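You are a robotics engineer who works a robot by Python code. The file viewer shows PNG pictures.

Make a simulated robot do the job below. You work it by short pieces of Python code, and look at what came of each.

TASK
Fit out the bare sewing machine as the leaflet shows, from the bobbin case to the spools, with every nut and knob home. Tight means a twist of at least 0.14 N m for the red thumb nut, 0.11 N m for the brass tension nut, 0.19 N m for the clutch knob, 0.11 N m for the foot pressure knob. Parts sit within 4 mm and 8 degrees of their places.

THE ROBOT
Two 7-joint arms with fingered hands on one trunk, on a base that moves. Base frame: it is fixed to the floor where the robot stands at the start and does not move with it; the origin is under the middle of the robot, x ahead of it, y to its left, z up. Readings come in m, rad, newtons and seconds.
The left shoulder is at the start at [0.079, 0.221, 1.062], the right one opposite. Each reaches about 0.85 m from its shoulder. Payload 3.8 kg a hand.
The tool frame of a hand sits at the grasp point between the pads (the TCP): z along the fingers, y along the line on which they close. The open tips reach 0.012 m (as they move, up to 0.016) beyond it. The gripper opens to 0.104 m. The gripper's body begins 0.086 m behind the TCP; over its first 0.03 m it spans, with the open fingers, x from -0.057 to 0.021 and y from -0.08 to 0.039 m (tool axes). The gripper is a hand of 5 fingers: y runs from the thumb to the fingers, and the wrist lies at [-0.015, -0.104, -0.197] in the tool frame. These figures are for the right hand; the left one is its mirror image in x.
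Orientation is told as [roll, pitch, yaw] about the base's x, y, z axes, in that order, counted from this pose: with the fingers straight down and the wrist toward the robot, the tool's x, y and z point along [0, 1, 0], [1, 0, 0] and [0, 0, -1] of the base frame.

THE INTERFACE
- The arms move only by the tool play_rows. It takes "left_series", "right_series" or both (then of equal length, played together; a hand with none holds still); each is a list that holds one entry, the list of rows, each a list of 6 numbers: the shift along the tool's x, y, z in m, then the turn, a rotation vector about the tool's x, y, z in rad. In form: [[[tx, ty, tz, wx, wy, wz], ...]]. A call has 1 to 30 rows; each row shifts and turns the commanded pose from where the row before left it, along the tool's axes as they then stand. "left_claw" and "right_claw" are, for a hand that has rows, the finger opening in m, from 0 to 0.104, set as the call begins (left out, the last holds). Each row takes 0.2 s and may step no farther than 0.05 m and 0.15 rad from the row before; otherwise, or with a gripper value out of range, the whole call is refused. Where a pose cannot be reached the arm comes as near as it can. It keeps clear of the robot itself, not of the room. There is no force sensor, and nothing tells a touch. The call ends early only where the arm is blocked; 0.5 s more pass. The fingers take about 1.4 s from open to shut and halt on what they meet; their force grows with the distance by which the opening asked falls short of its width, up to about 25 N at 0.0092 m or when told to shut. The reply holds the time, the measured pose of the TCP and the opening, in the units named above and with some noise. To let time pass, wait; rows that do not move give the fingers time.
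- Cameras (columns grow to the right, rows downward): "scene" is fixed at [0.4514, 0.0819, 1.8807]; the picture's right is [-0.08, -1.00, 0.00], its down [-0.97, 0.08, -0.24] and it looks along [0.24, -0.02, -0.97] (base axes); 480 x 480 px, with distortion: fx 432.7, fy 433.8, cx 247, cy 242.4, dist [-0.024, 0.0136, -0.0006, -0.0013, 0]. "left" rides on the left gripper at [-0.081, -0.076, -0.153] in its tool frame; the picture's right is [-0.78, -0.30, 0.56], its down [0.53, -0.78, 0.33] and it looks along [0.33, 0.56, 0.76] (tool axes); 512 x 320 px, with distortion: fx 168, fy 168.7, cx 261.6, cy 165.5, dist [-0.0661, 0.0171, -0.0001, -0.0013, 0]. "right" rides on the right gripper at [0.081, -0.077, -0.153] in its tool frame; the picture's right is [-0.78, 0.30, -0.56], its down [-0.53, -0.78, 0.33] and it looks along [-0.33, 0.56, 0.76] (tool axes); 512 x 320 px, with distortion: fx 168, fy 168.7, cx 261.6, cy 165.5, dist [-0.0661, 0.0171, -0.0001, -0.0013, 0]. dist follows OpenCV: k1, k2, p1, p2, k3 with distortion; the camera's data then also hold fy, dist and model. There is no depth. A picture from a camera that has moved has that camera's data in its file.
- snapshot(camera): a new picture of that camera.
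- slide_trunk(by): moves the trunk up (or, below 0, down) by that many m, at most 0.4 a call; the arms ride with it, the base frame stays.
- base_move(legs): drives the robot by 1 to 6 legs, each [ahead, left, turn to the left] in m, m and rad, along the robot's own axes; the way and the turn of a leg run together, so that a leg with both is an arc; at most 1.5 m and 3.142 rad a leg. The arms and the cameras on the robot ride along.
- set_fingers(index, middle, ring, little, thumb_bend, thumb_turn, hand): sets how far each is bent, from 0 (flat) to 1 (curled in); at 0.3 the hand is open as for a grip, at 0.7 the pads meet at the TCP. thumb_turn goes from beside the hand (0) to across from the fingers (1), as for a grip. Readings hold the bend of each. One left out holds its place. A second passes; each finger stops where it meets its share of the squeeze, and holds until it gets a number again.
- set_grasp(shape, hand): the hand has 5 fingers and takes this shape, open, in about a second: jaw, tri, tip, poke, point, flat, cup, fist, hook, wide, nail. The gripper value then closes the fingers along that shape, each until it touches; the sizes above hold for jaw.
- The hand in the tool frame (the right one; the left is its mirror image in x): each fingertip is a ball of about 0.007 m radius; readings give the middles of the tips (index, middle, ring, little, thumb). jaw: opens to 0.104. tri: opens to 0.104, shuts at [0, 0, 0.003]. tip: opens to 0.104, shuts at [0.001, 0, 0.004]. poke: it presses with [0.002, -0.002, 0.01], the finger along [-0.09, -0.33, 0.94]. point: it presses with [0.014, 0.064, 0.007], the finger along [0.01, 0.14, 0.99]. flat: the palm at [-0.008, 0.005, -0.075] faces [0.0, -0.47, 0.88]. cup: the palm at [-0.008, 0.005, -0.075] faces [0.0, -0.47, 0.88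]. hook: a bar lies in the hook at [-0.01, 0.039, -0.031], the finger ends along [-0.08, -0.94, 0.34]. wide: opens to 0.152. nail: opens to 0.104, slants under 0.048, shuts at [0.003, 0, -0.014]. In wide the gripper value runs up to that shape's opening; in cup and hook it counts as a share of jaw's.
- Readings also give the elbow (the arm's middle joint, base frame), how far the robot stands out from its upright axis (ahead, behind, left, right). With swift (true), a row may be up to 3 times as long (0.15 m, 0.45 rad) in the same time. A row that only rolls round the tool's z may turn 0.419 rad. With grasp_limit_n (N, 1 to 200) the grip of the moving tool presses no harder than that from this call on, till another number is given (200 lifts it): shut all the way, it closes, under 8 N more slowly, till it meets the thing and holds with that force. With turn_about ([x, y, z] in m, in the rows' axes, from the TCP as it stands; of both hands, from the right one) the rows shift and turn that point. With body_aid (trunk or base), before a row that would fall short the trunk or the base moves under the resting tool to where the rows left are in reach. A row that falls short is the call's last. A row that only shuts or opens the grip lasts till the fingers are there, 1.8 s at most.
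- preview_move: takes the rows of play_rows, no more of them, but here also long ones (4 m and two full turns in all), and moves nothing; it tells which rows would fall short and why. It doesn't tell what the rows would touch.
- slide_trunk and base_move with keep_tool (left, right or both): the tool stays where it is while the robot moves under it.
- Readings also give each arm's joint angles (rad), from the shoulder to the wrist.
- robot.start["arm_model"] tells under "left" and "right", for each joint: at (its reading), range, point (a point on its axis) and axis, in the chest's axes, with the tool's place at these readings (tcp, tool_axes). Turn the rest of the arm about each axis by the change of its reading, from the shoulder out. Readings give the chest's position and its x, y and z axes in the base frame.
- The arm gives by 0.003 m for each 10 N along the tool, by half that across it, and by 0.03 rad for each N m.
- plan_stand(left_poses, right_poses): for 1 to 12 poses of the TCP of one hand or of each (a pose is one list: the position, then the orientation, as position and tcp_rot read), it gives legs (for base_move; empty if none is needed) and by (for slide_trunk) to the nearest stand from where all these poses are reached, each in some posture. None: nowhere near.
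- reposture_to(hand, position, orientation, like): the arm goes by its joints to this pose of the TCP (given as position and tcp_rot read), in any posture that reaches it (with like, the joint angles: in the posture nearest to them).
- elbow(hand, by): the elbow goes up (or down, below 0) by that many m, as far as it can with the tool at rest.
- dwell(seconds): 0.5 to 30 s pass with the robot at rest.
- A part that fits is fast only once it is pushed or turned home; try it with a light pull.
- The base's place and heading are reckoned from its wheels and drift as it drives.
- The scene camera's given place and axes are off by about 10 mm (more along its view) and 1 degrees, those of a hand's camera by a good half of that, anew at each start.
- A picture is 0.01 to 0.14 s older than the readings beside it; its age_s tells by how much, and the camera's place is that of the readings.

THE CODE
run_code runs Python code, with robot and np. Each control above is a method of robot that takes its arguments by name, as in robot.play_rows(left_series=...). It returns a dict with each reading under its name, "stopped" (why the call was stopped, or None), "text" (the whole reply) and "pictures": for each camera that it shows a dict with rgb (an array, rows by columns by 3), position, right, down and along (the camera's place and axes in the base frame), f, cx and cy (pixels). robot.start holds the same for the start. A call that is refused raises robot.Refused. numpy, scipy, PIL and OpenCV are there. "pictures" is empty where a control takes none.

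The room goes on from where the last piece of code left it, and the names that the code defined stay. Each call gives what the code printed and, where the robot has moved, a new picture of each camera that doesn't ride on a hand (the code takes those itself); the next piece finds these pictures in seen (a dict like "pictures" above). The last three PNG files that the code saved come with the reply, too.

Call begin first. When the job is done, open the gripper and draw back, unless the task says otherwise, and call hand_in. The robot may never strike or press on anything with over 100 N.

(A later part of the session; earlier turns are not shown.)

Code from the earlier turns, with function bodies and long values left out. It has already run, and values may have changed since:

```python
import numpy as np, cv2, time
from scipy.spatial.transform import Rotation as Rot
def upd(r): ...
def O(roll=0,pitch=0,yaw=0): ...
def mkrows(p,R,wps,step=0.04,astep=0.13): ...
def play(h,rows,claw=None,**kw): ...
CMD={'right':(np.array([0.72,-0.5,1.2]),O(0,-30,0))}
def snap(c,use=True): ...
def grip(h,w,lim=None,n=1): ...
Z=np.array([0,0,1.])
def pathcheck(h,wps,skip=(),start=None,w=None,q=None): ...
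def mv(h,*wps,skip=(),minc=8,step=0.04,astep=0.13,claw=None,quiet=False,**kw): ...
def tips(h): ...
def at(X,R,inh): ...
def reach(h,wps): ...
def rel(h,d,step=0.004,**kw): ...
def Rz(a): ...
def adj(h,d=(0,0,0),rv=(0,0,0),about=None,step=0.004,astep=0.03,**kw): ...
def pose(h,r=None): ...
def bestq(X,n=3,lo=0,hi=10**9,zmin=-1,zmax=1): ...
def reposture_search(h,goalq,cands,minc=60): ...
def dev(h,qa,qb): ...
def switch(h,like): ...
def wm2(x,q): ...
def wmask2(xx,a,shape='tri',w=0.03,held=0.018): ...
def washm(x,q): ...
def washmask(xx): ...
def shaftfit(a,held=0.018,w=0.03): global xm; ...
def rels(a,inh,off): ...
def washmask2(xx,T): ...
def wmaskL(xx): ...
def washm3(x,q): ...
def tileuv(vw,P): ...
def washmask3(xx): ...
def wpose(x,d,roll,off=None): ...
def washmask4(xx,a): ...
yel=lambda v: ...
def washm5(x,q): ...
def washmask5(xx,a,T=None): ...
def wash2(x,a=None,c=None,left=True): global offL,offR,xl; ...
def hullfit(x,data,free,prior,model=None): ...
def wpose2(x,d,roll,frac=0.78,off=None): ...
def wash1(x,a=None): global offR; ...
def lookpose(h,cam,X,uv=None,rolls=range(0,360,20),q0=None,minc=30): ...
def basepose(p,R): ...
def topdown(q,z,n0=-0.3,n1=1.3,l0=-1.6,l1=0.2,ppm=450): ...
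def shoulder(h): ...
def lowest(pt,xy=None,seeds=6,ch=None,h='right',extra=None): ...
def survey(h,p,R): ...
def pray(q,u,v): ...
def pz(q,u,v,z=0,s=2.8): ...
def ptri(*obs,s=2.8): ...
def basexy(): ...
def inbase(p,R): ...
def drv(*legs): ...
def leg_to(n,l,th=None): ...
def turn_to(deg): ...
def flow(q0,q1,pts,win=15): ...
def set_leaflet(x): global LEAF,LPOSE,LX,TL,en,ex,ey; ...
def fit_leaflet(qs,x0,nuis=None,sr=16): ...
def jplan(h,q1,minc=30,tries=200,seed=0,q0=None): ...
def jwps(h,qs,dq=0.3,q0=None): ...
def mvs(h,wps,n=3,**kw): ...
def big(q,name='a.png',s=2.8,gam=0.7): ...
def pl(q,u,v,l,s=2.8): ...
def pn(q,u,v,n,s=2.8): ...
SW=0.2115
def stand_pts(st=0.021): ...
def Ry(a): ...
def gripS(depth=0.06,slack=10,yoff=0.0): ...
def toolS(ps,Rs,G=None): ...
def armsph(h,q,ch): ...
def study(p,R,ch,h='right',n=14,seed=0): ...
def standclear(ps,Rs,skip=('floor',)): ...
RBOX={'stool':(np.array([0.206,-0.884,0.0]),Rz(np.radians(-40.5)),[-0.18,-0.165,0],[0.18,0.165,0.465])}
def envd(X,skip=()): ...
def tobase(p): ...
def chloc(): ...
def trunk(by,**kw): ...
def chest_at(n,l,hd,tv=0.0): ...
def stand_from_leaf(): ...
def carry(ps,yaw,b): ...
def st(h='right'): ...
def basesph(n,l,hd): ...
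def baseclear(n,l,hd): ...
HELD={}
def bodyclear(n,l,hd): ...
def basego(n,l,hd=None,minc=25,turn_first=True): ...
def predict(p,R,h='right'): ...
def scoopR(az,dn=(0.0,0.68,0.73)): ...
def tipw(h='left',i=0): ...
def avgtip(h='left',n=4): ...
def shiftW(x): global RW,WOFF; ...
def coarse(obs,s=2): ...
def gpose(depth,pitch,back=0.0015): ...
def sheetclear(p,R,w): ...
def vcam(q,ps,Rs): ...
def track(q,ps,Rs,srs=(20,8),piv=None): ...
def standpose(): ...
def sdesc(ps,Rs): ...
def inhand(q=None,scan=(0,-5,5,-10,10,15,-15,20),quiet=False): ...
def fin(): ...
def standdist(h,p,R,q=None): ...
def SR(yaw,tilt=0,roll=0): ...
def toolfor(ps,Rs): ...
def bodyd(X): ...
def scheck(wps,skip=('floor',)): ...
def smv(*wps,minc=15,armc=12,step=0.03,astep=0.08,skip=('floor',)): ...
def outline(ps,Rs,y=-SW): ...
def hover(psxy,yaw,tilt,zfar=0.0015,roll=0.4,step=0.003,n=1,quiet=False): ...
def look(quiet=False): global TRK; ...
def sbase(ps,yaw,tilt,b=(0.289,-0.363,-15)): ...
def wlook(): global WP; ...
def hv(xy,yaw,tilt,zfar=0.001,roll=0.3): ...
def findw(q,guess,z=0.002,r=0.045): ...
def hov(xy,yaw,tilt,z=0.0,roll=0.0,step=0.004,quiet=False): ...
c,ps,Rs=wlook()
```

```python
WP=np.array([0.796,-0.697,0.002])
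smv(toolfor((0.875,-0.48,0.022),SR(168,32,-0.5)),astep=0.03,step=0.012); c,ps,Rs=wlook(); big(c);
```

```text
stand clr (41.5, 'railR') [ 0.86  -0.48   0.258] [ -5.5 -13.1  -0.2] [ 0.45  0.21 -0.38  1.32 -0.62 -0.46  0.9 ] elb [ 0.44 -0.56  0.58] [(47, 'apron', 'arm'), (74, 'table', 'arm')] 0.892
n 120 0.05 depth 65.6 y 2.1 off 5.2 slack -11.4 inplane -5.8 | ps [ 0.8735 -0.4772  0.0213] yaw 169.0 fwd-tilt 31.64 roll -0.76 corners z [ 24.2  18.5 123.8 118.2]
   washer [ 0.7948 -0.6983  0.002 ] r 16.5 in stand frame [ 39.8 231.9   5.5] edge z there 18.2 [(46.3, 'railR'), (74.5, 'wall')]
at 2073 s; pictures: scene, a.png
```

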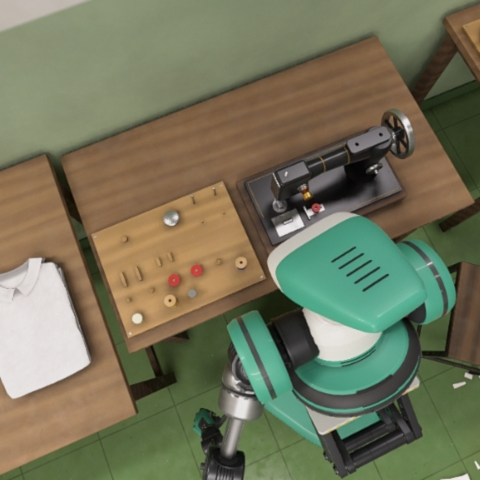

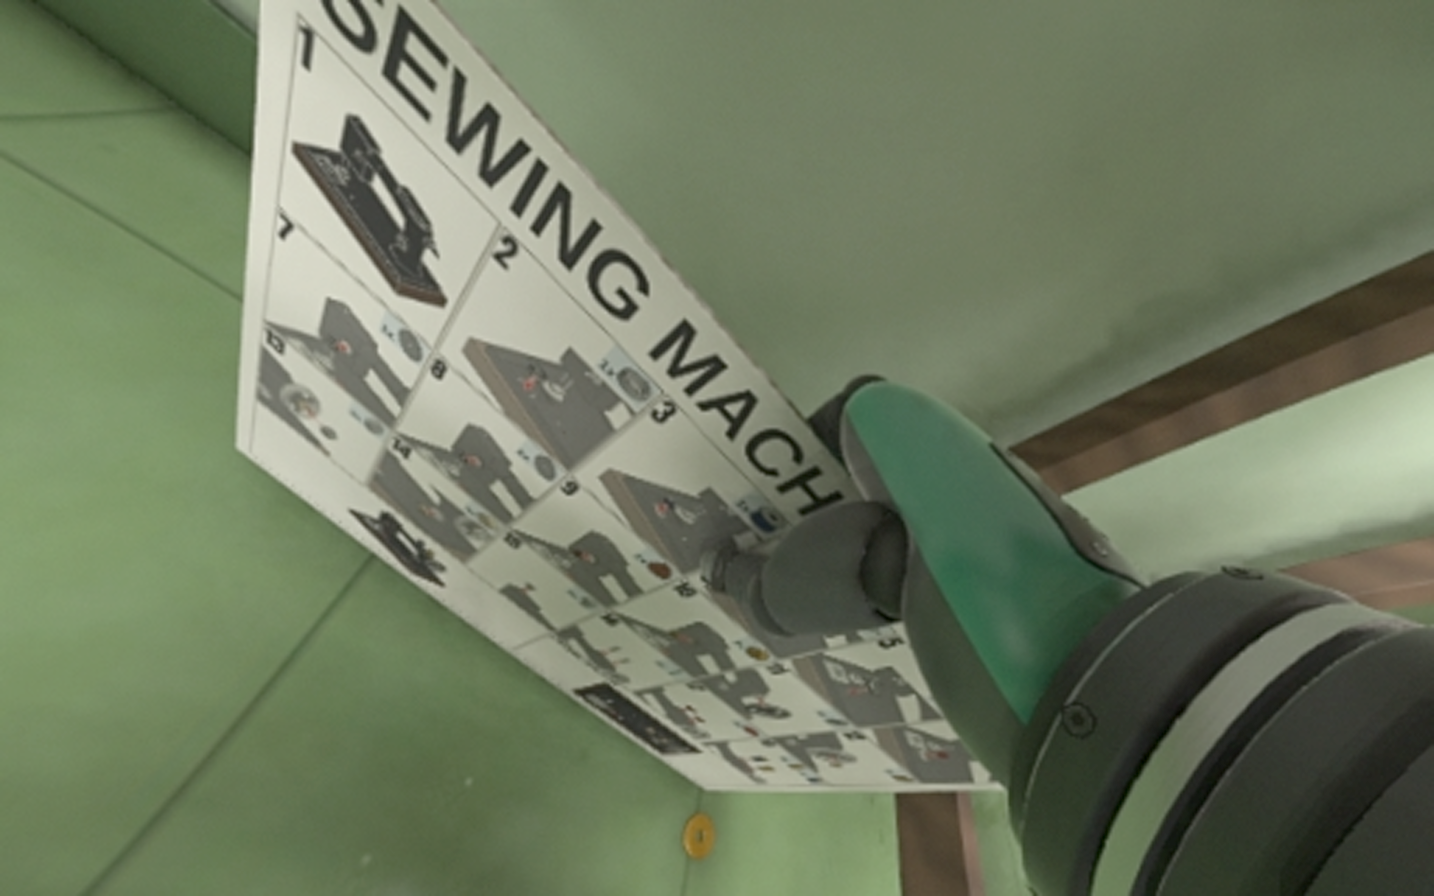

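```python
print(pz(c,899,810,0.16),pz(c,898,885,0.16),pz(c,960,810,0.21),pz(c,968,885,0.21))
hov((0.868,-0.505),170,33,0.012,-0.5,quiet=True); wlook()
hov((0.866,-0.524),170,33,0.008,-0.6,step=0.003,quiet=True); wlook()
hov((0.865,-0.526),170,34,0.001,-0.7,step=0.003,quiet=True); c,ps,Rs=wlook(); big(c); st()
```

```text
[ 0.8221 -0.7565  0.16  ] [ 0.7774 -0.7481  0.16  ] [ 0.8201 -0.7514  0.21  ] [ 0.7801 -0.7472  0.21  ]
n 120 0.04 depth 65.6 y 2.0 off 5.2 slack -11.4 inplane -5.8 | ps [ 0.866  -0.506   0.0119] yaw 169.1 fwd-tilt 32.70 roll -0.30 corners z [ 13.   10.8 115.7 113.5]
   washer [ 0.7946 -0.6981  0.002 ] r 16.7 in stand frame [ 33.7 202.   11.1] edge z there 10.9 [(27.8, 'railR'), (80.2, 'legBR')]
n 120 0.04 depth 65.5 y 2.0 off 5.2 slack -11.4 inplane -5.8 | ps [ 0.8671 -0.5245  0.0081] yaw 170.2 fwd-tilt 33.13 roll -0.48 corners z [  9.9   6.3 113.7 110.2]
   washer [ 0.7953 -0.6993  0.002 ] r 16.9 in stand frame [ 37.6 184.3  19.1] edge z there 6.6 [(8.0, 'railR'), (72.9, 'legBR')]
n 121 0.04 depth 65.6 y 2.1 off 5.1 slack -11.6 inplane -4.8 | ps [ 0.8633 -0.5294  0.0011] yaw 170.9 fwd-tilt 33.79 roll 0.47 corners z [ -0.7   2.8 105.  108.5]
   washer [ 0.7949 -0.6973  0.002 ] r 16.9 in stand frame [ 33.6 176.8  21.9] edge z there 2.5 [(5.9, 'railR'), (76.6, 'legBR')]
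[ 0.841 -0.526  0.238] [ -6.1 -15.2   1.5] [ 0.39  0.25 -0.29  1.27 -0.73 -0.29  0.99] elb [ 0.42 -0.58  0.59] [(64, 'apron', 'arm'), (82, 'table', 'arm')] 0.8917
at 2078 s; pictures: scene, a.png
```

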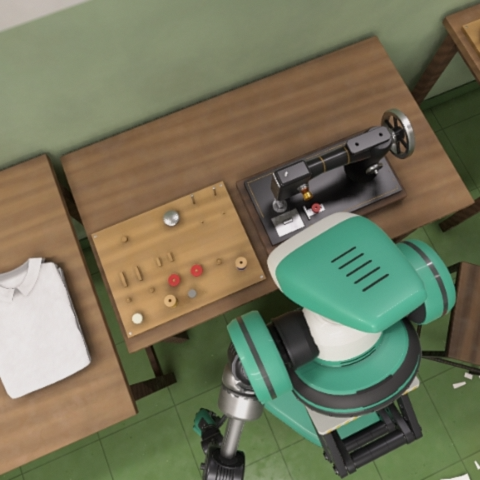

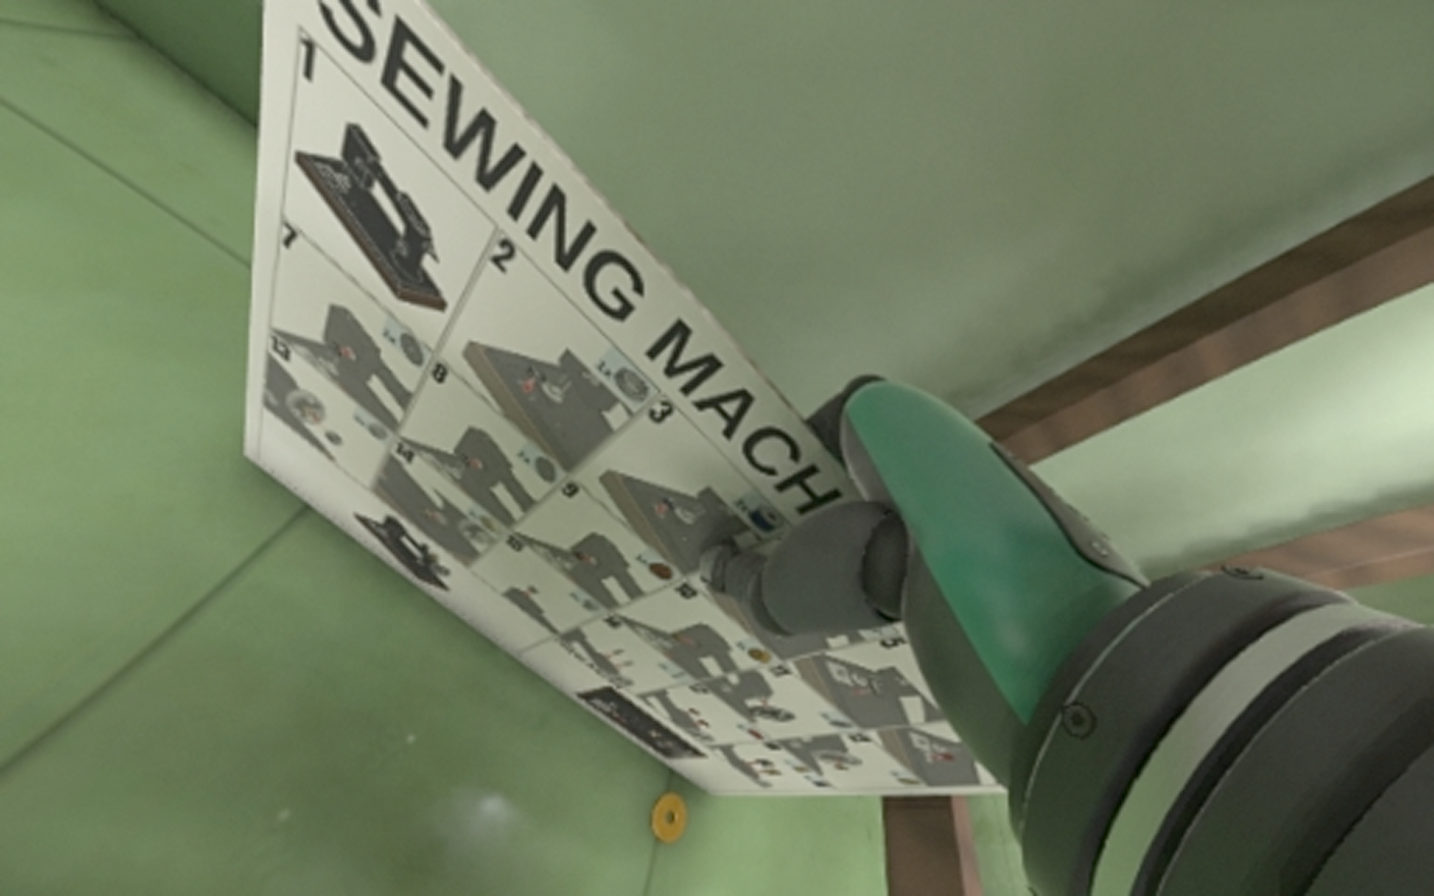

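```python
def drag(az,d,n=1,dz=0.0,dyaw=0.0,step=0.005):
    global WP
    for k in range(n):
        v=np.array([np.cos(np.radians(az)),np.sin(np.radians(az)),0])*d; adj('right',d=v+Z*dz,rv=(0,0,np.radians(dyaw)),step=step,astep=0.02); WP=WP+v*0.7; r=wlook()
    return r
c,ps,Rs=drag(169,0.018,4); big(c); st()
```

```text
n 121 0.04 depth 65.5 y 2.0 off 5.2 slack -10.2 inplane -4.5 | ps [ 0.8513 -0.5276  0.0017] yaw 171.1 fwd-tilt 35.29 roll 0.47 corners z [ -0.    3.4 109.8 113.2]
   washer [ 0.7947 -0.698   0.002 ] r 16.5 in stand frame [ 24.  177.3  15.5] edge z there 3.2 [(8.3, 'railR'), (91.1, 'legBR')]
n 120 0.05 depth 65.5 y 2.0 off 5.2 slack -11.3 inplane -4.8 | ps [ 0.8299 -0.5229  0.001 ] yaw 171.7 fwd-tilt 34.13 roll 0.44 corners z [ -0.6   2.7 106.  109.3]
   washer [ 0.7828 -0.6964  0.002 ] r 16.5 in stand frame [ 17.4 178.6  11.3] edge z there 2.4 [(11.9, 'railR'), (109.0, 'legBR')]
n 119 0.04 depth 65.5 y 2.0 off 5.1 slack -11.6 inplane -4.8 | ps [ 0.8108 -0.5195  0.0014] yaw 171.6 fwd-tilt 33.92 roll 0.50 corners z [ -0.5   3.2 105.6 109.2]
   washer [ 0.7637 -0.6936  0.002 ] r 16.7 in stand frame [ 17.1 179.2  10.4] edge z there 2.9 [(15.5, 'railR'), (128.5, 'legBR')]
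n 120 0.04 depth 65.5 y 2.0 off 5.1 slack -11.6 inplane -4.8 | ps [ 0.7932 -0.5164  0.0007] yaw 171.5 fwd-tilt 33.83 roll 0.45 corners z [ -1.    2.3 104.8 108.1]
   washer [ 0.7458 -0.6902  0.002 ] r 16.6 in stand frame [ 17.  178.9  11.3] edge z there 2.1 [(18.4, 'railR'), (113.1, 'legFR')]
[ 0.772 -0.514  0.238] [ -6.1 -15.3   1.5] [ 0.16  0.17 -0.19  1.44 -0.89 -0.26  1.01] elb [ 0.35 -0.56  0.59] [(96, 'table', 'arm'), (101, 'apron', 'arm')] 0.8916
at 2083 s; pictures: scene, a.png
```

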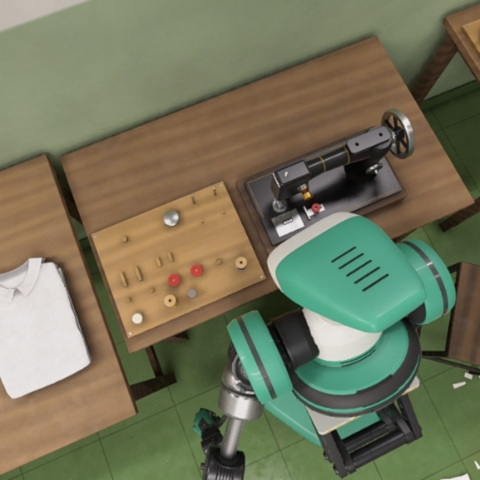

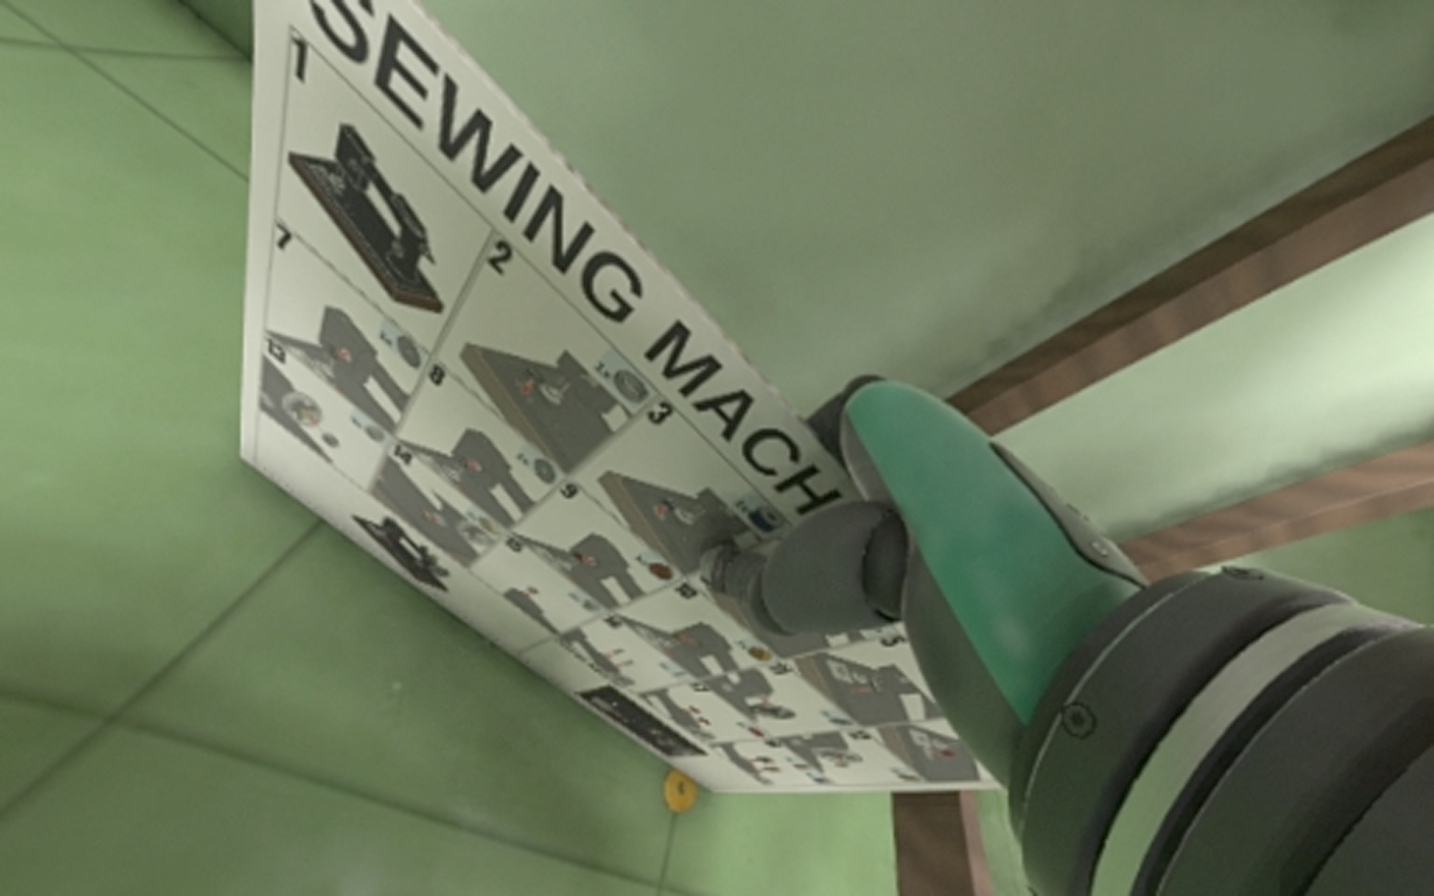

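```python
c,ps,Rs=drag(160,0.008,4,dyaw=-4); c,ps,Rs=drag(152,0.03,3); big(c); st()
```

```text
n 120 0.05 depth 65.5 y 2.0 off 5.1 slack -11.7 inplane -5.0 | ps [ 0.7858 -0.5147  0.0015] yaw 167.4 fwd-tilt 33.88 roll 0.34 corners z [  0.2   2.7 106.1 108.7]
   washer [ 0.7255 -0.6859  0.002 ] r 16.9 in stand frame [ 17.5 180.3  11.1] edge z there 2.5 [(23.5, 'railR'), (91.8, 'legFR')]
n 121 0.04 depth 65.5 y 2.0 off 5.1 slack -11.6 inplane -5.0 | ps [ 0.7773 -0.5138  0.001 ] yaw 163.5 fwd-tilt 33.83 roll 0.43 corners z [ -0.6   2.6 105.2 108.4]
   washer [ 0.7055 -0.6798  0.002 ] r 16.9 in stand frame [ 17.5 179.7  11.3] edge z there 2.4 [(29.0, 'railR'), (72.3, 'legFR')]
n 120 0.04 depth 65.4 y 2.0 off 5.1 slack -11.4 inplane -4.6 | ps [ 0.7706 -0.5143  0.0012] yaw 159.3 fwd-tilt 34.34 roll 0.70 corners z [ -1.4   3.8 105.8 111. ]
   washer [ 0.6869 -0.6734  0.002 ] r 17.6 in stand frame [ 17.8 178.6  10.5] edge z there 3.4 [(35.6, 'railR'), (55.0, 'legFR')]
n 120 0.04 depth 65.4 y 2.0 off 5.0 slack -11.7 inplane -4.7 | ps [ 0.7612 -0.5119  0.0023] yaw 155.3 fwd-tilt 33.96 roll 0.64 corners z [ -0.1   4.6 106.  110.8]
   washer [ 0.6675 -0.6643  0.002 ] r 16.8 in stand frame [ 17.9 177.7   9.3] edge z there 4.3 [(43.9, 'railR'), (46.7, 'legFR')]
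n 119 0.04 depth 65.4 y 2.0 off 5.0 slack -11.7 inplane -4.6 | ps [ 0.7335 -0.4982  0.0016] yaw 155.8 fwd-tilt 33.86 roll 0.75 corners z [ -1.1   4.4 104.7 110.3]
   washer [ 0.6412 -0.6523  0.002 ] r 17.5 in stand frame [ 17.2 178.5   9.2] edge z there 4.0 [(43.7, 'legFR'), (46.9, 'railR')]
n 120 0.05 depth 65.3 y 2.1 off 5.1 slack -11.8 inplane -4.9 | ps [ 0.7072 -0.4829  0.0008] yaw 155.7 fwd-tilt 33.77 roll 0.50 corners z [ -1.    2.6 104.6 108.2]
   washer [ 0.6141 -0.6355  0.002 ] r 15.8 in stand frame [ 17.6 177.6  11.4] edge z there 2.3 [(46.9, 'legFR'), (48.9, 'railR')]
n 120 0.05 depth 65.3 y 2.1 off 5.1 slack -11.7 inplane -4.8 | ps [ 0.6814 -0.469   0.0016] yaw 155.8 fwd-tilt 33.83 roll 0.50 corners z [ -0.3   3.4 105.5 109.2]
   washer [ 0.5883 -0.6238  0.002 ] r 16.1 in stand frame [ 17.5 179.5  10.3] edge z there 3.1 [(49.6, 'legFR'), (50.3, 'railR')]
[ 0.661 -0.46   0.239] [ -6.1 -15.4 -14.4] [ 0.09  0.35 -0.69  1.54 -1.2  -0.91  1.74] elb [ 0.33 -0.6   0.61] [(98, 'table', 'arm'), (131, 'apron', 'arm')] 0.892
at 2093 s; pictures: scene, a.png
```

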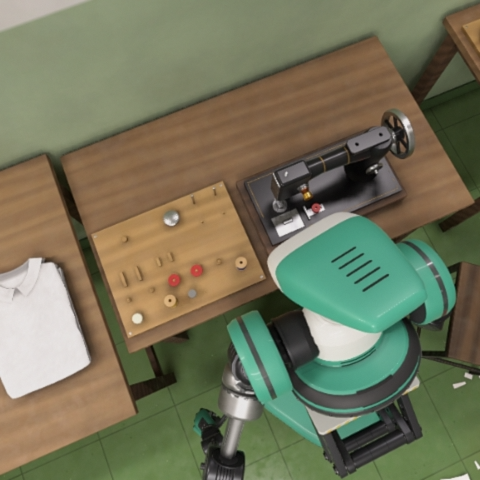

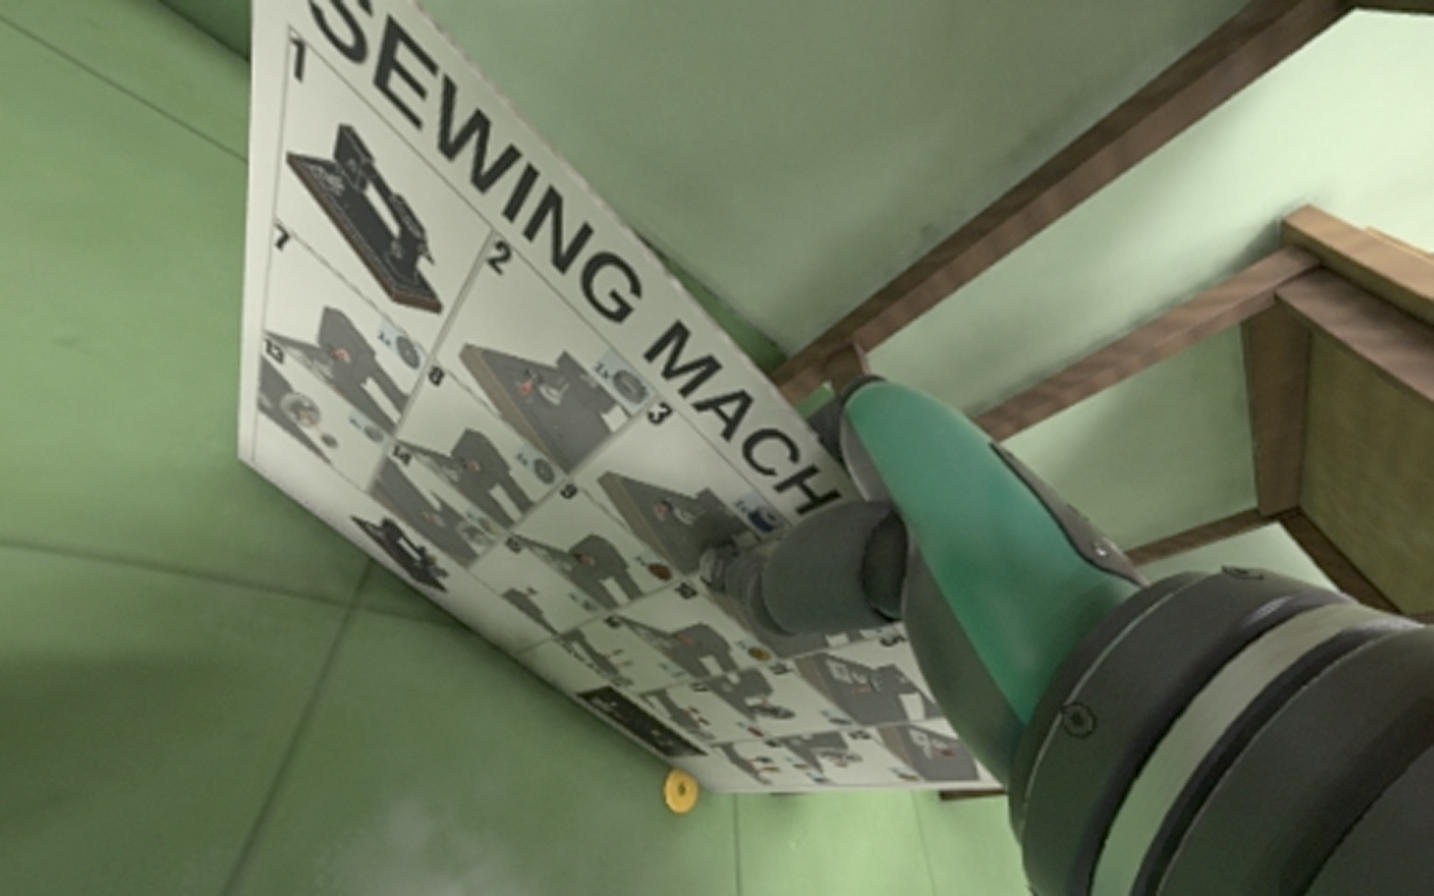

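```python
def bdrag(az,d):
    global WP
    x,y,t=basexy(); v=np.array([np.cos(np.radians(az)),np.sin(np.radians(az)),0])*d; c=bodyclear(x+v[0],y+v[1],np.degrees(t)); assert c[0]>25,c
    keep=CMD['right']; p0=pose('right')[0]; drv(leg_to(x+v[0],y+v[1])); x1,y1,t1=basexy(); Rd=Rz(t1-t)
    CMD['right']=(np.array([x1,y1,0])+Rd@(keep[0]-[x,y,0]),Rd@keep[1]); WP=WP+v; return wlook()
c,ps,Rs=bdrag(153,0.1); big(c);
```

```text
None [ 0.193 -0.245 -0.007]
n 118 0.05 depth 65.3 y 2.0 off 5.0 slack -11.8 inplane -4.8 | ps [ 0.5904 -0.4246  0.0015] yaw 156.3 fwd-tilt 33.80 roll 0.54 corners z [ -0.5   3.5 105.2 109.2]
   washer [ 0.4982 -0.5824  0.002 ] r 17.5 in stand frame [ 17.2 181.7  10. ] edge z there 3.3 [(53.7, 'legFR'), (76.9, 'railR')]
at 2095 s; pictures: scene, a.png
```

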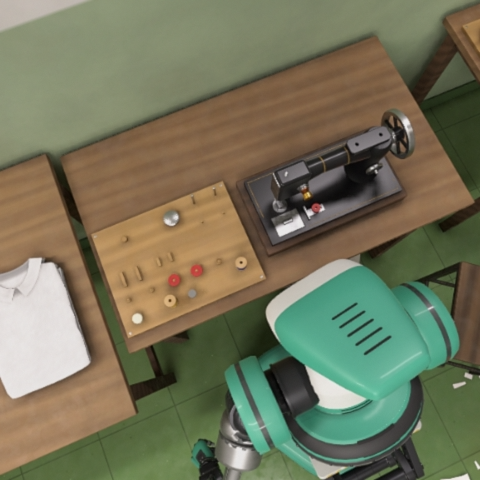

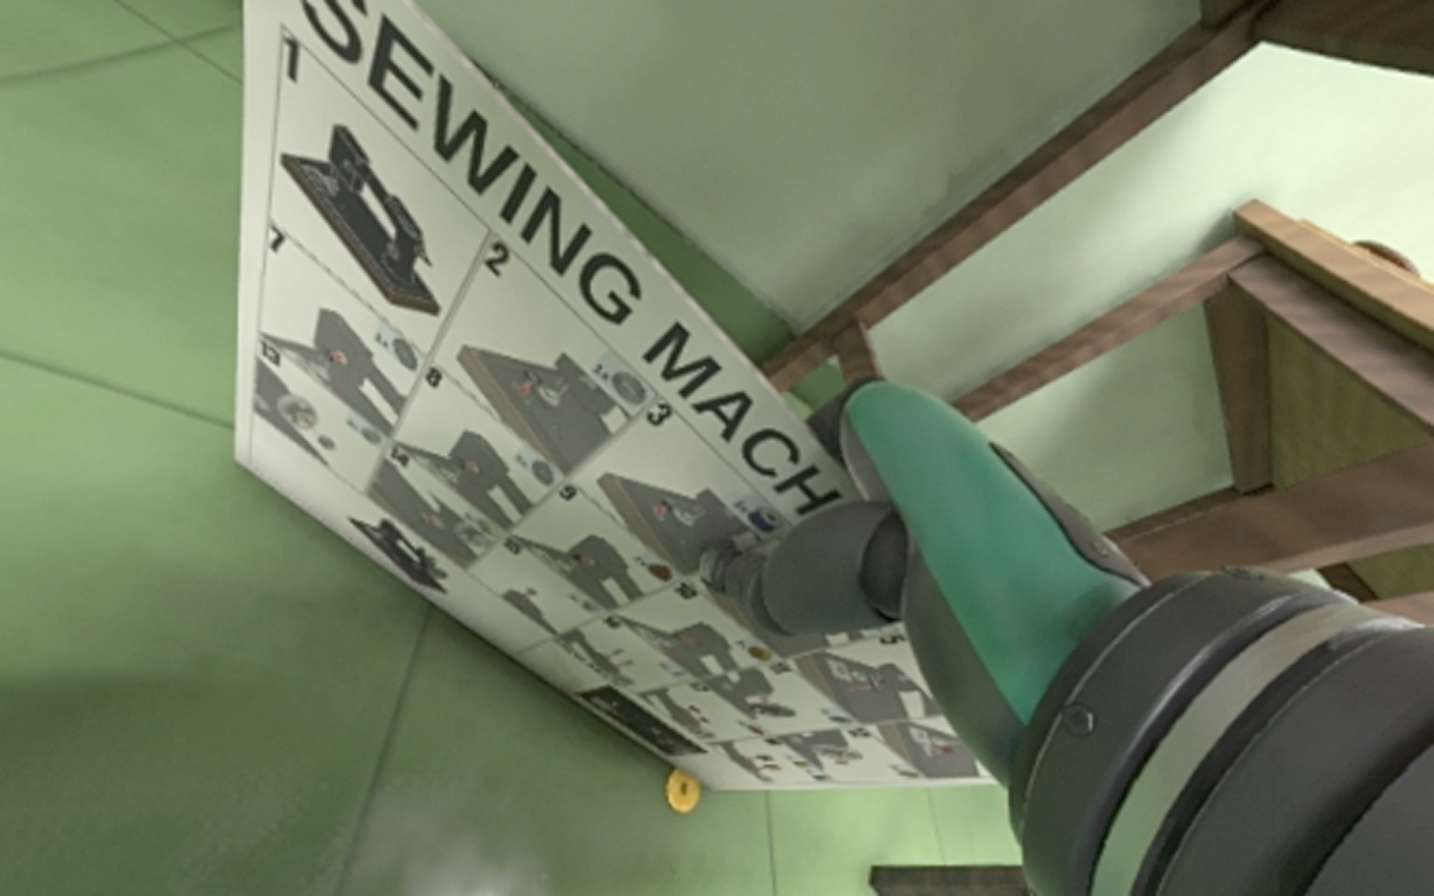

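```python
bdrag(157,0.1); drag(150,0.004,4,dyaw=-5)
bdrag(138,0.15); c,ps,Rs=bdrag(138,0.18); big(c); st(); print(basexy())
```

```text
None [ 0.101 -0.207 -0.009]
n 119 0.04 depth 65.2 y 2.0 off 5.0 slack -11.9 inplane -4.9 | ps [ 0.4973 -0.3849  0.0012] yaw 156.8 fwd-tilt 33.54 roll 0.50 corners z [ -0.7   3.  104.3 108. ]
   washer [ 0.4048 -0.5437  0.002 ] r 16.2 in stand frame [ 18.1 182.6  11.1] edge z there 2.8 [(93.8, 'legFR'), (119.2, 'railR')]
n 119 0.05 depth 65.1 y 2.0 off 5.2 slack -11.6 inplane -4.8 | ps [ 0.4949 -0.3847  0.001 ] yaw 151.7 fwd-tilt 33.73 roll 0.45 corners z [ -0.7   2.6 104.8 108.1]
   washer [ 0.3895 -0.5352  0.002 ] r 16.2 in stand frame [ 17.4 182.5  11.1] edge z there 2.4 [(100.2, 'legFR'), (127.2, 'railR')]
n 119 0.04 depth 65.1 y 1.9 off 5.1 slack -11.5 inplane -5.0 | ps [ 0.49   -0.3842  0.0011] yaw 148.1 fwd-tilt 33.88 roll 0.50 corners z [ -0.8   3.  105.1 108.9]
   washer [ 0.3753 -0.5284  0.002 ] r 16.9 in stand frame [ 17.1 183.1  10.6] edge z there 2.7 [(112.1, 'legFR'), (139.0, 'railR')]
n 119 0.05 depth 65.1 y 1.9 off 5.1 slack -11.8 inplane -5.1 | ps [ 0.4851 -0.3832  0.0014] yaw 142.8 fwd-tilt 33.67 roll 0.46 corners z [ -0.3   3.1 105.  108.4]
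   washer [ 0.3573 -0.5142  0.002 ] r 16.9 in stand frame [ 18.5 181.7  11.3] edge z there 2.8 [(132.7, 'legFR'), (159.1, 'railR')]
n 119 0.05 depth 65.0 y 1.9 off 5.1 slack -11.6 inplane -5.0 | ps [ 0.4814 -0.3831  0.0013] yaw 137.4 fwd-tilt 34.03 roll 0.48 corners z [ -0.4   3.1 105.9 109.5]
   washer [ 0.3429 -0.502   0.002 ] r 16.9 in stand frame [ 17.4 181.4  10.7] edge z there 2.9 [(155.2, 'legFR'), (168.1, 'stool')]
None [-0.009 -0.107 -0.   ]
n 119 0.05 depth 64.9 y 1.9 off 5.0 slack -11.9 inplane -5.0 | ps [ 0.3683 -0.282   0.0021] yaw 136.9 fwd-tilt 33.57 roll 0.46 corners z [  0.4   3.8 105.4 108.8]
   washer [ 0.2294 -0.3996  0.002 ] r 17.0 in stand frame [ 17.6 180.9   9.8] edge z there 3.5 [(174.0, 'stool'), (261.0, 'legFL')]
None [-0.142  0.012 -0.005]
n 123 0.04 depth 64.4 y 6.4 off 5.2 slack -11.2 inplane -4.5 | ps [ 0.2394 -0.1609  0.0004] yaw 133.0 fwd-tilt 34.47 roll 0.44 corners z [ -1.3   2.  106.3 109.6]
   washer [ 0.0865 -0.2656  0.002 ] r 16.4 in stand frame [ 21.9 183.3  15.3] edge z there 1.8 [(212.5, 'stool'), (247.1, 'legFL')]
[ 0.219 -0.146  0.238] [ -6.  -15.5 -34.9] [ 0.32  0.35 -1.    1.45 -0.92 -1.39  1.97] elb [-0.04 -0.29  0.59] [(226, 'floor', 'thumb'), (342, 'sideleg', 'cam')] 0.8923
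(np.float64(-0.14239064449014868), np.float64(0.012255480408714669), np.float64(-0.005258575047763258))
at 2107 s; pictures: scene, a.png
```

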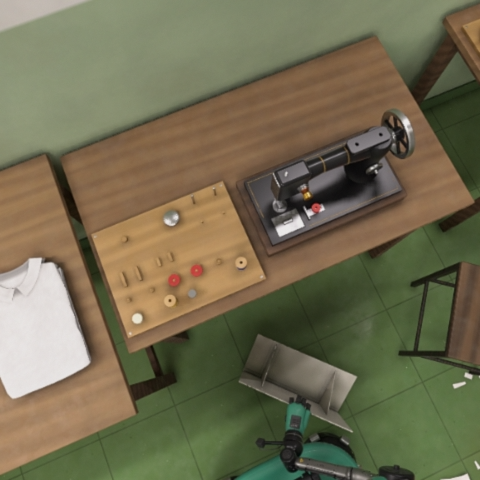

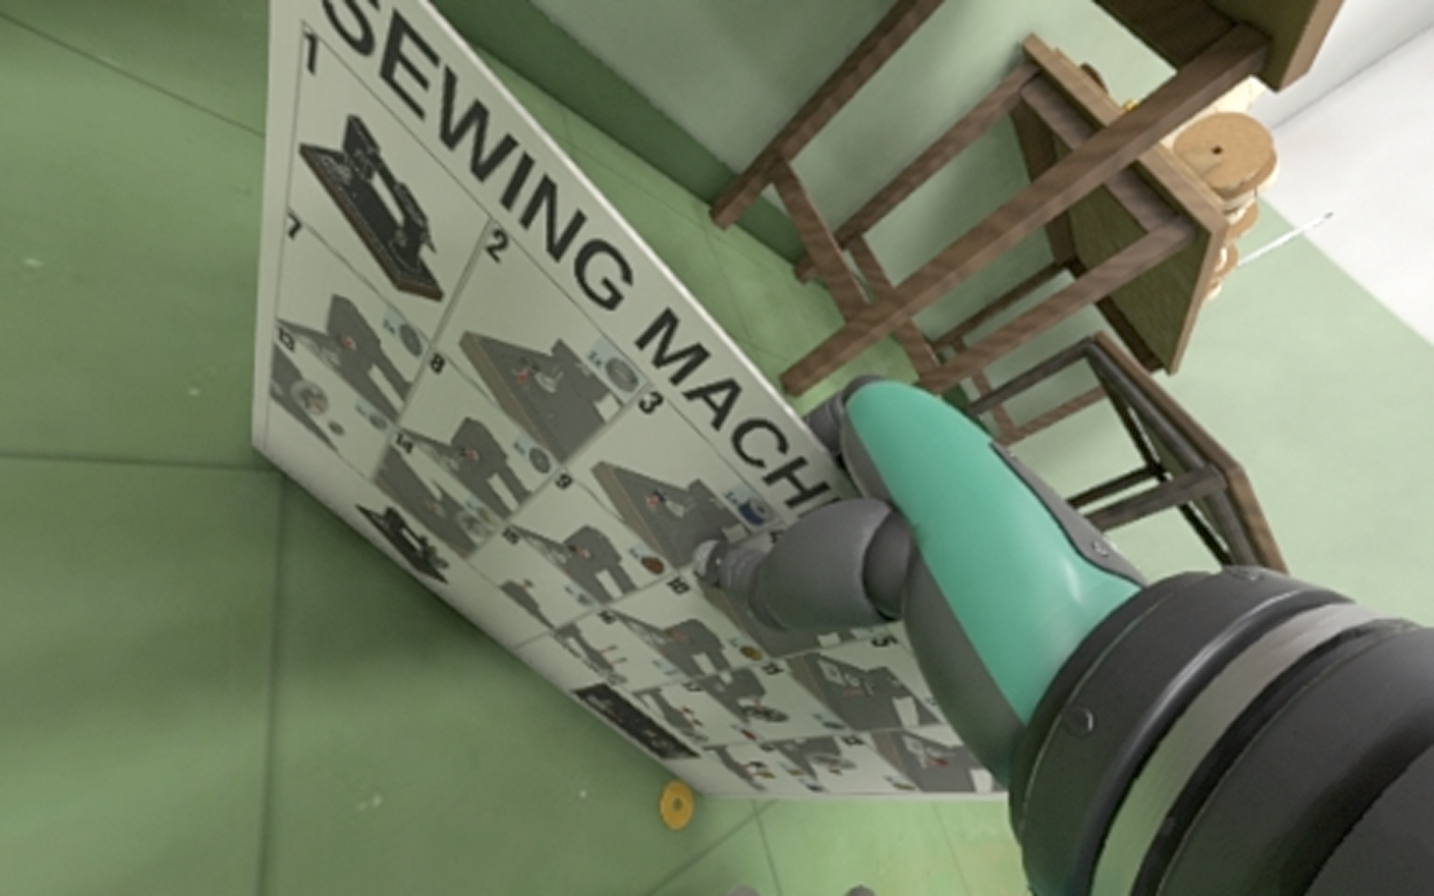

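```python
nrm=Rs[:,0]*[1,1,0]; rel('right',-nrm*0.02+Z*0.003,step=0.005); rel('right',(0,0,0.035),step=0.008); wlook()
smv(toolfor((0.30,-0.16,0.06),SR(120,15)),astep=0.05,minc=10); look()
basego(-0.175,0.035,0,minc=20)
FD=np.array([np.cos(np.radians(60)),np.sin(np.radians(60)),0]); YS=np.cross(Z,FD); PSF=WP*[1,1,0]+0.215*FD-0.166*YS; print(tobase(WP),PSF)
smv(toolfor((0.335,-0.13,0.05),SR(90,9)),astep=0.05,minc=10); look()
smv(toolfor(PSF+[0.005,0.01,0.03],SR(60,5)),astep=0.05,minc=10); c,ps,Rs=look(); big(c); fin()
```

```text
n 121 0.05 depth 64.6 y 4.3 off 4.9 slack -12.3 inplane -5.1 | ps [ 0.2463 -0.1685  0.0394] yaw 136.1 fwd-tilt 33.09 roll 0.27 corners z [ 38.4  40.4 142.2 144.2]
   washer [ 0.0839 -0.2653  0.002 ] r 15.9 in stand frame [ 62.1 182.3  -5.2] edge z there 40.3 [(204.4, 'stool'), (245.5, 'legFL')]
stand clr (51.4, 'body') [ 0.321 -0.211  0.293] [ -3.    2.8 -51.4] [ 0.43  0.44 -0.63  1.68 -0.32 -1.4   1.64] elb [ 0.   -0.32  0.6 ] [(252, 'apron', 'cam'), (282, 'floor', 'index')] 0.8925
n 119 0.05 depth 64.6 y 4.2 off 5.1 slack -10.1 inplane -4.9 | ps [ 0.3002 -0.1685  0.0591] yaw 120.0 fwd-tilt 17.09 roll 0.04 corners z [ 58.9  59.2 114.8 115. ]
base clr (203, 'stool:stand')
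None [-0.142  0.012 -0.   ]
None [-0.176  0.038  0.002]
[ 0.2593 -0.3037  0.002 ] [ 0.3352 -0.1621  0.    ]
stand clr (43.4, 'body') [ 0.33  -0.212  0.274] [ -1.8  10.7 -81.2] [ 0.58  0.26 -0.4   1.4  -0.19 -1.48  1.82] elb [ 0.01 -0.25  0.59] [(202, 'apron', 'cam'), (262, 'floor', 'index')] 0.8931
n 118 0.05 depth 63.9 y 1.1 off 6.1 slack -6.8 inplane 0.6 | ps [ 0.3103 -0.1479  0.044 ] yaw 86.4 fwd-tilt 13.43 roll 6.75 corners z [ 19.1  68.8  63.3 112.9]
stand clr (18.2, 'body') [ 0.292 -0.236  0.249] [   7.4   17.5 -104.2] [ 0.39  0.22 -0.22  1.48 -0.18 -1.36  2.17] elb [-0.04 -0.24  0.59] [(236, 'floor', 'mid'), (247, 'apron', 'cam')] 0.8932
n 114 0.06 depth 63.8 y 3.0 off 4.6 slack -0.7 inplane 0.1 | ps [ 0.3401 -0.1764  0.0223] yaw 62.9 fwd-tilt 10.75 roll -3.66 corners z [35.8  8.8 71.2 44.2]
  w 0.0001 tips y [ 6.3  4.2  1.7  1.3 -5.9] z [  4.9   3.   -1.  -12.3   3.4]
at 2119 s; pictures: scene, a.png
```

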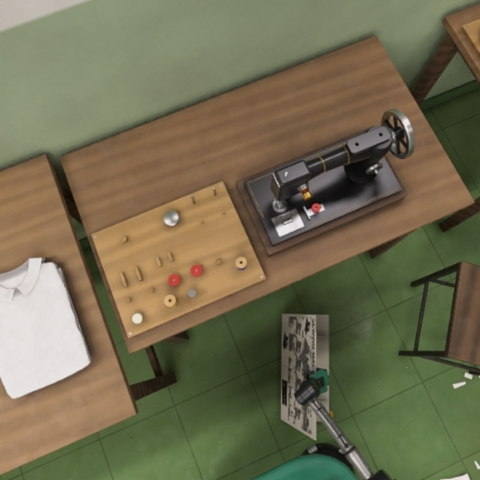

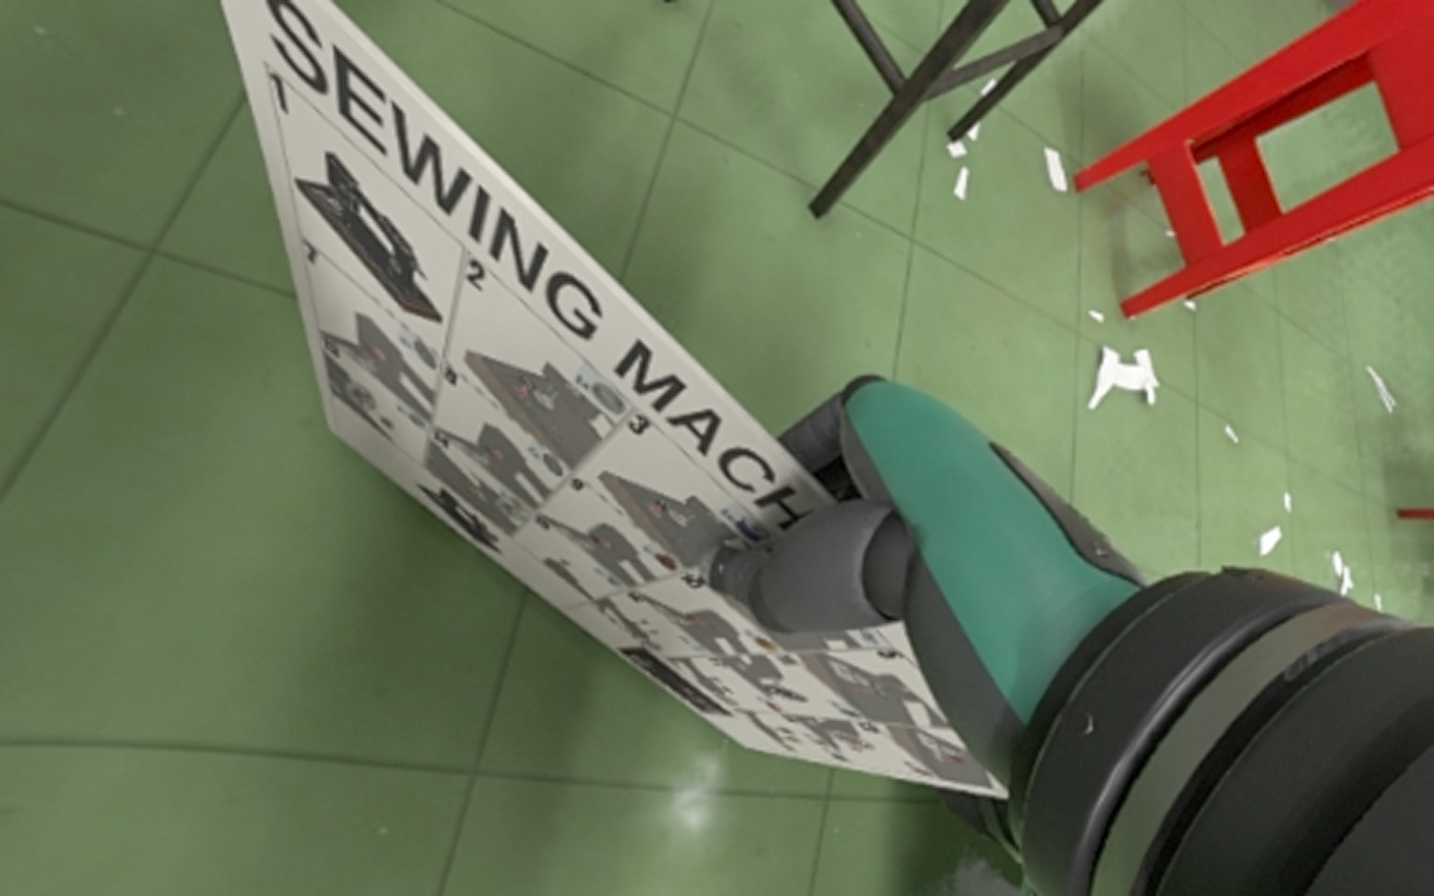

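```python
mv('right',(CMD['right'][0]+[-0.005,0.005,0.01],O(0,28,-114)),quiet=True,step=0.005,astep=0.03); upd(robot.dwell(seconds=2)); c,ps,Rs=look()
yaw=np.degrees(np.arctan2(Rs[1,0],Rs[0,0])); adj('right',rv=(0,0,np.radians(60-yaw)),astep=0.02); c,ps,Rs=look()
rel('right',(PSF+[0.003,0.005,0]-ps)*[1,1,0],step=0.004); c,ps,Rs=look()
rel('right',(0,0,-ps[2]-0.001),step=0.003); c,ps,Rs=look(); st()
```

```text
n 93 0.09 depth 63.9 y 2.5 off 4.4 slack 6.6 inplane 0.4 | ps [ 0.3197 -0.1536  0.035 ] yaw 59.2 fwd-tilt 8.89 roll 3.22 corners z [23.2 46.9 52.5 76.3]
n 93 0.07 depth 63.9 y 2.5 off 4.4 slack 6.5 inplane 0.2 | ps [ 0.3194 -0.1539  0.035 ] yaw 59.6 fwd-tilt 8.91 roll 3.18 corners z [23.2 46.7 52.7 76.1]
n 95 0.07 depth 63.8 y 2.3 off 4.6 slack 6.5 inplane 0.1 | ps [ 0.3389 -0.1575  0.0343] yaw 59.2 fwd-tilt 8.90 roll 3.10 corners z [22.9 45.7 52.3 75.1]
n 97 0.07 depth 63.9 y 2.3 off 4.5 slack 5.6 inplane -2.5 | ps [ 0.3499 -0.1591  0.0018] yaw 58.9 fwd-tilt 7.66 roll 0.39 corners z [ 0.4  3.3 25.7 28.6]
[ 0.305 -0.234  0.225] [   0.2   27.8 -113.3] [ 0.49  0.2  -0.11  1.29  0.05 -1.3   2.08] elb [-0.01 -0.24  0.59] [(210, 'floor', 'mid'), (251, 'apron', 'cam')] 0.8933
at 2128 s; pictures: scene
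```

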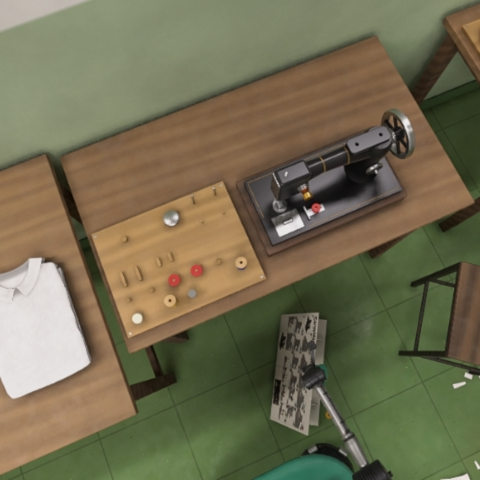

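```python
def tipback(quiet=False):
    for k in range(4):
        c,ps,Rs=look(True); t=np.arctan2(Rs[2,0]*-1,np.hypot(Rs[0,0],Rs[1,0]))
        if t<np.radians(0.5): break
        t=min(t,np.radians(4)); p=TRK[0]; p1=ps+Rot.from_rotvec(-Rs[:,1]*t).as_matrix()@(p-ps); rel('right',p1-p-Z*0.0003,step=0.003)
    return look(quiet)
c,ps,Rs=tipback()
grip('right',0.008); look(); grip('right',0.032); c,ps,Rs=look(); fin(); FLOORS=(ps.copy(),Rs.copy()); GRIPF=CMD['right']; print(Rs.T@(WP-ps))
```

```text
n 114 0.06 depth 63.6 y 4.5 off 4.2 slack -1.7 inplane -4.6 | ps [ 0.3547 -0.1638  0.0004] yaw 57.2 fwd-tilt 0.03 roll 0.03 corners z [0.3 0.5 0.4 0.6]
n 109 0.06 depth 64.0 y 4.0 off 3.9 slack -1.7 inplane -4.6 | ps [ 0.3552 -0.1635 -0.0002] yaw 57.1 fwd-tilt 0.01 roll 0.00 corners z [-0.2 -0.2 -0.1 -0.1]
n 107 0.06 depth 64.0 y 4.0 off 3.9 slack -1.7 inplane -4.6 | ps [ 0.3552 -0.1635 -0.0001] yaw 57.1 fwd-tilt 0.02 roll 0.01 corners z [-0.2 -0.1 -0.1 -0.1]
  w 0.0302 tips y [ 22.3  23.2  23.1  25.8 -23.6] z [  4.5   4.   -0.5 -12.3   3.4]
[-0.2327  0.1726  0.0021]
at 2134 s; pictures: scene
```

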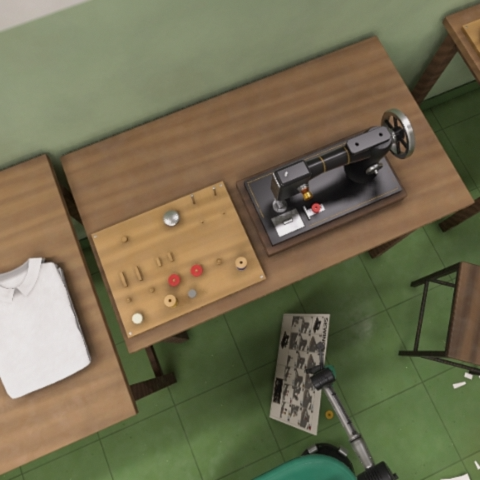

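```python
ps,Rs=FLOORS; rel('right',Rs@[-0.5,0,0.866]*0.095+Z*0.005,step=0.008); HELD0=dict(HELD); HELD.clear()
def setstand(ps,Rs):
    for k in('sheet','plate','gus1','gus2'): RBOX.pop(k,None)
    if ps is None: return
    RBOX['sheet']=(ps,Rs@Ry(np.radians(-30)),[-0.003,-SW,0],[0.004,SW,0.3]); RBOX['plate']=(ps,Rs,[-0.188,-SW,0],[0,SW,0.003])
    for k,y in(('gus1',0.12),('gus2',-0.12)): RBOX[k]=(ps+Rs@[-0.188,y,0],Rs@Ry(np.radians(17)),[0,-0.002,0],[0.06,0.002,0.24])
setstand(ps,Rs); FD=Rs[:,0]*[1,1,0]; YS=np.cross(Z,FD); AZ=np.arctan2(FD[1],FD[0])
rel('right',-FD*0.06+YS*0.05+Z*0.01,step=0.02)
upd(robot.set_grasp(shape='nail',hand='right')); grip('right',0.104); IT=tips('right')[0]; print(IT)
RSC=scoopR(AZ); W0=WP*[1,1,0]
wps=[(at(W0-FD*0.12+Z*0.25,RSC,IT),RSC),(at(W0-FD*0.06+Z*0.06,RSC,IT),RSC)]; print(pathcheck('right',wps),reach('right',wps),reach('right',wps+[(at(W0-FD*0.035+Z*0.005,RSC,IT),RSC)]))
mv('right',*wps); st(); c=snap('right',False); big(c); print(findw(c,WP))
```

```text
[0.     0.0588 0.0021]
((51.1, 'floor', 'index'), (554.8, 'arm', 'arm'), 0.0) True False
mv right (51.1, 'floor', 'index') (554.8, 'arm', 'arm')
[ 0.075 -0.281  0.101] [   0.4   43.3 -122.3] [ 0.1   0.22  0.11  0.97  0.63 -0.58  1.6 ] elb [-0.12 -0.25  0.6 ] [(83, 'floor', 'mid'), (88, 'gus1', 'thumb')] 0.8928
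(array([ 0.0837, -0.2667,  0.002 ]), 0.016576614379882813)
at 2142 s; pictures: scene, a.png
```

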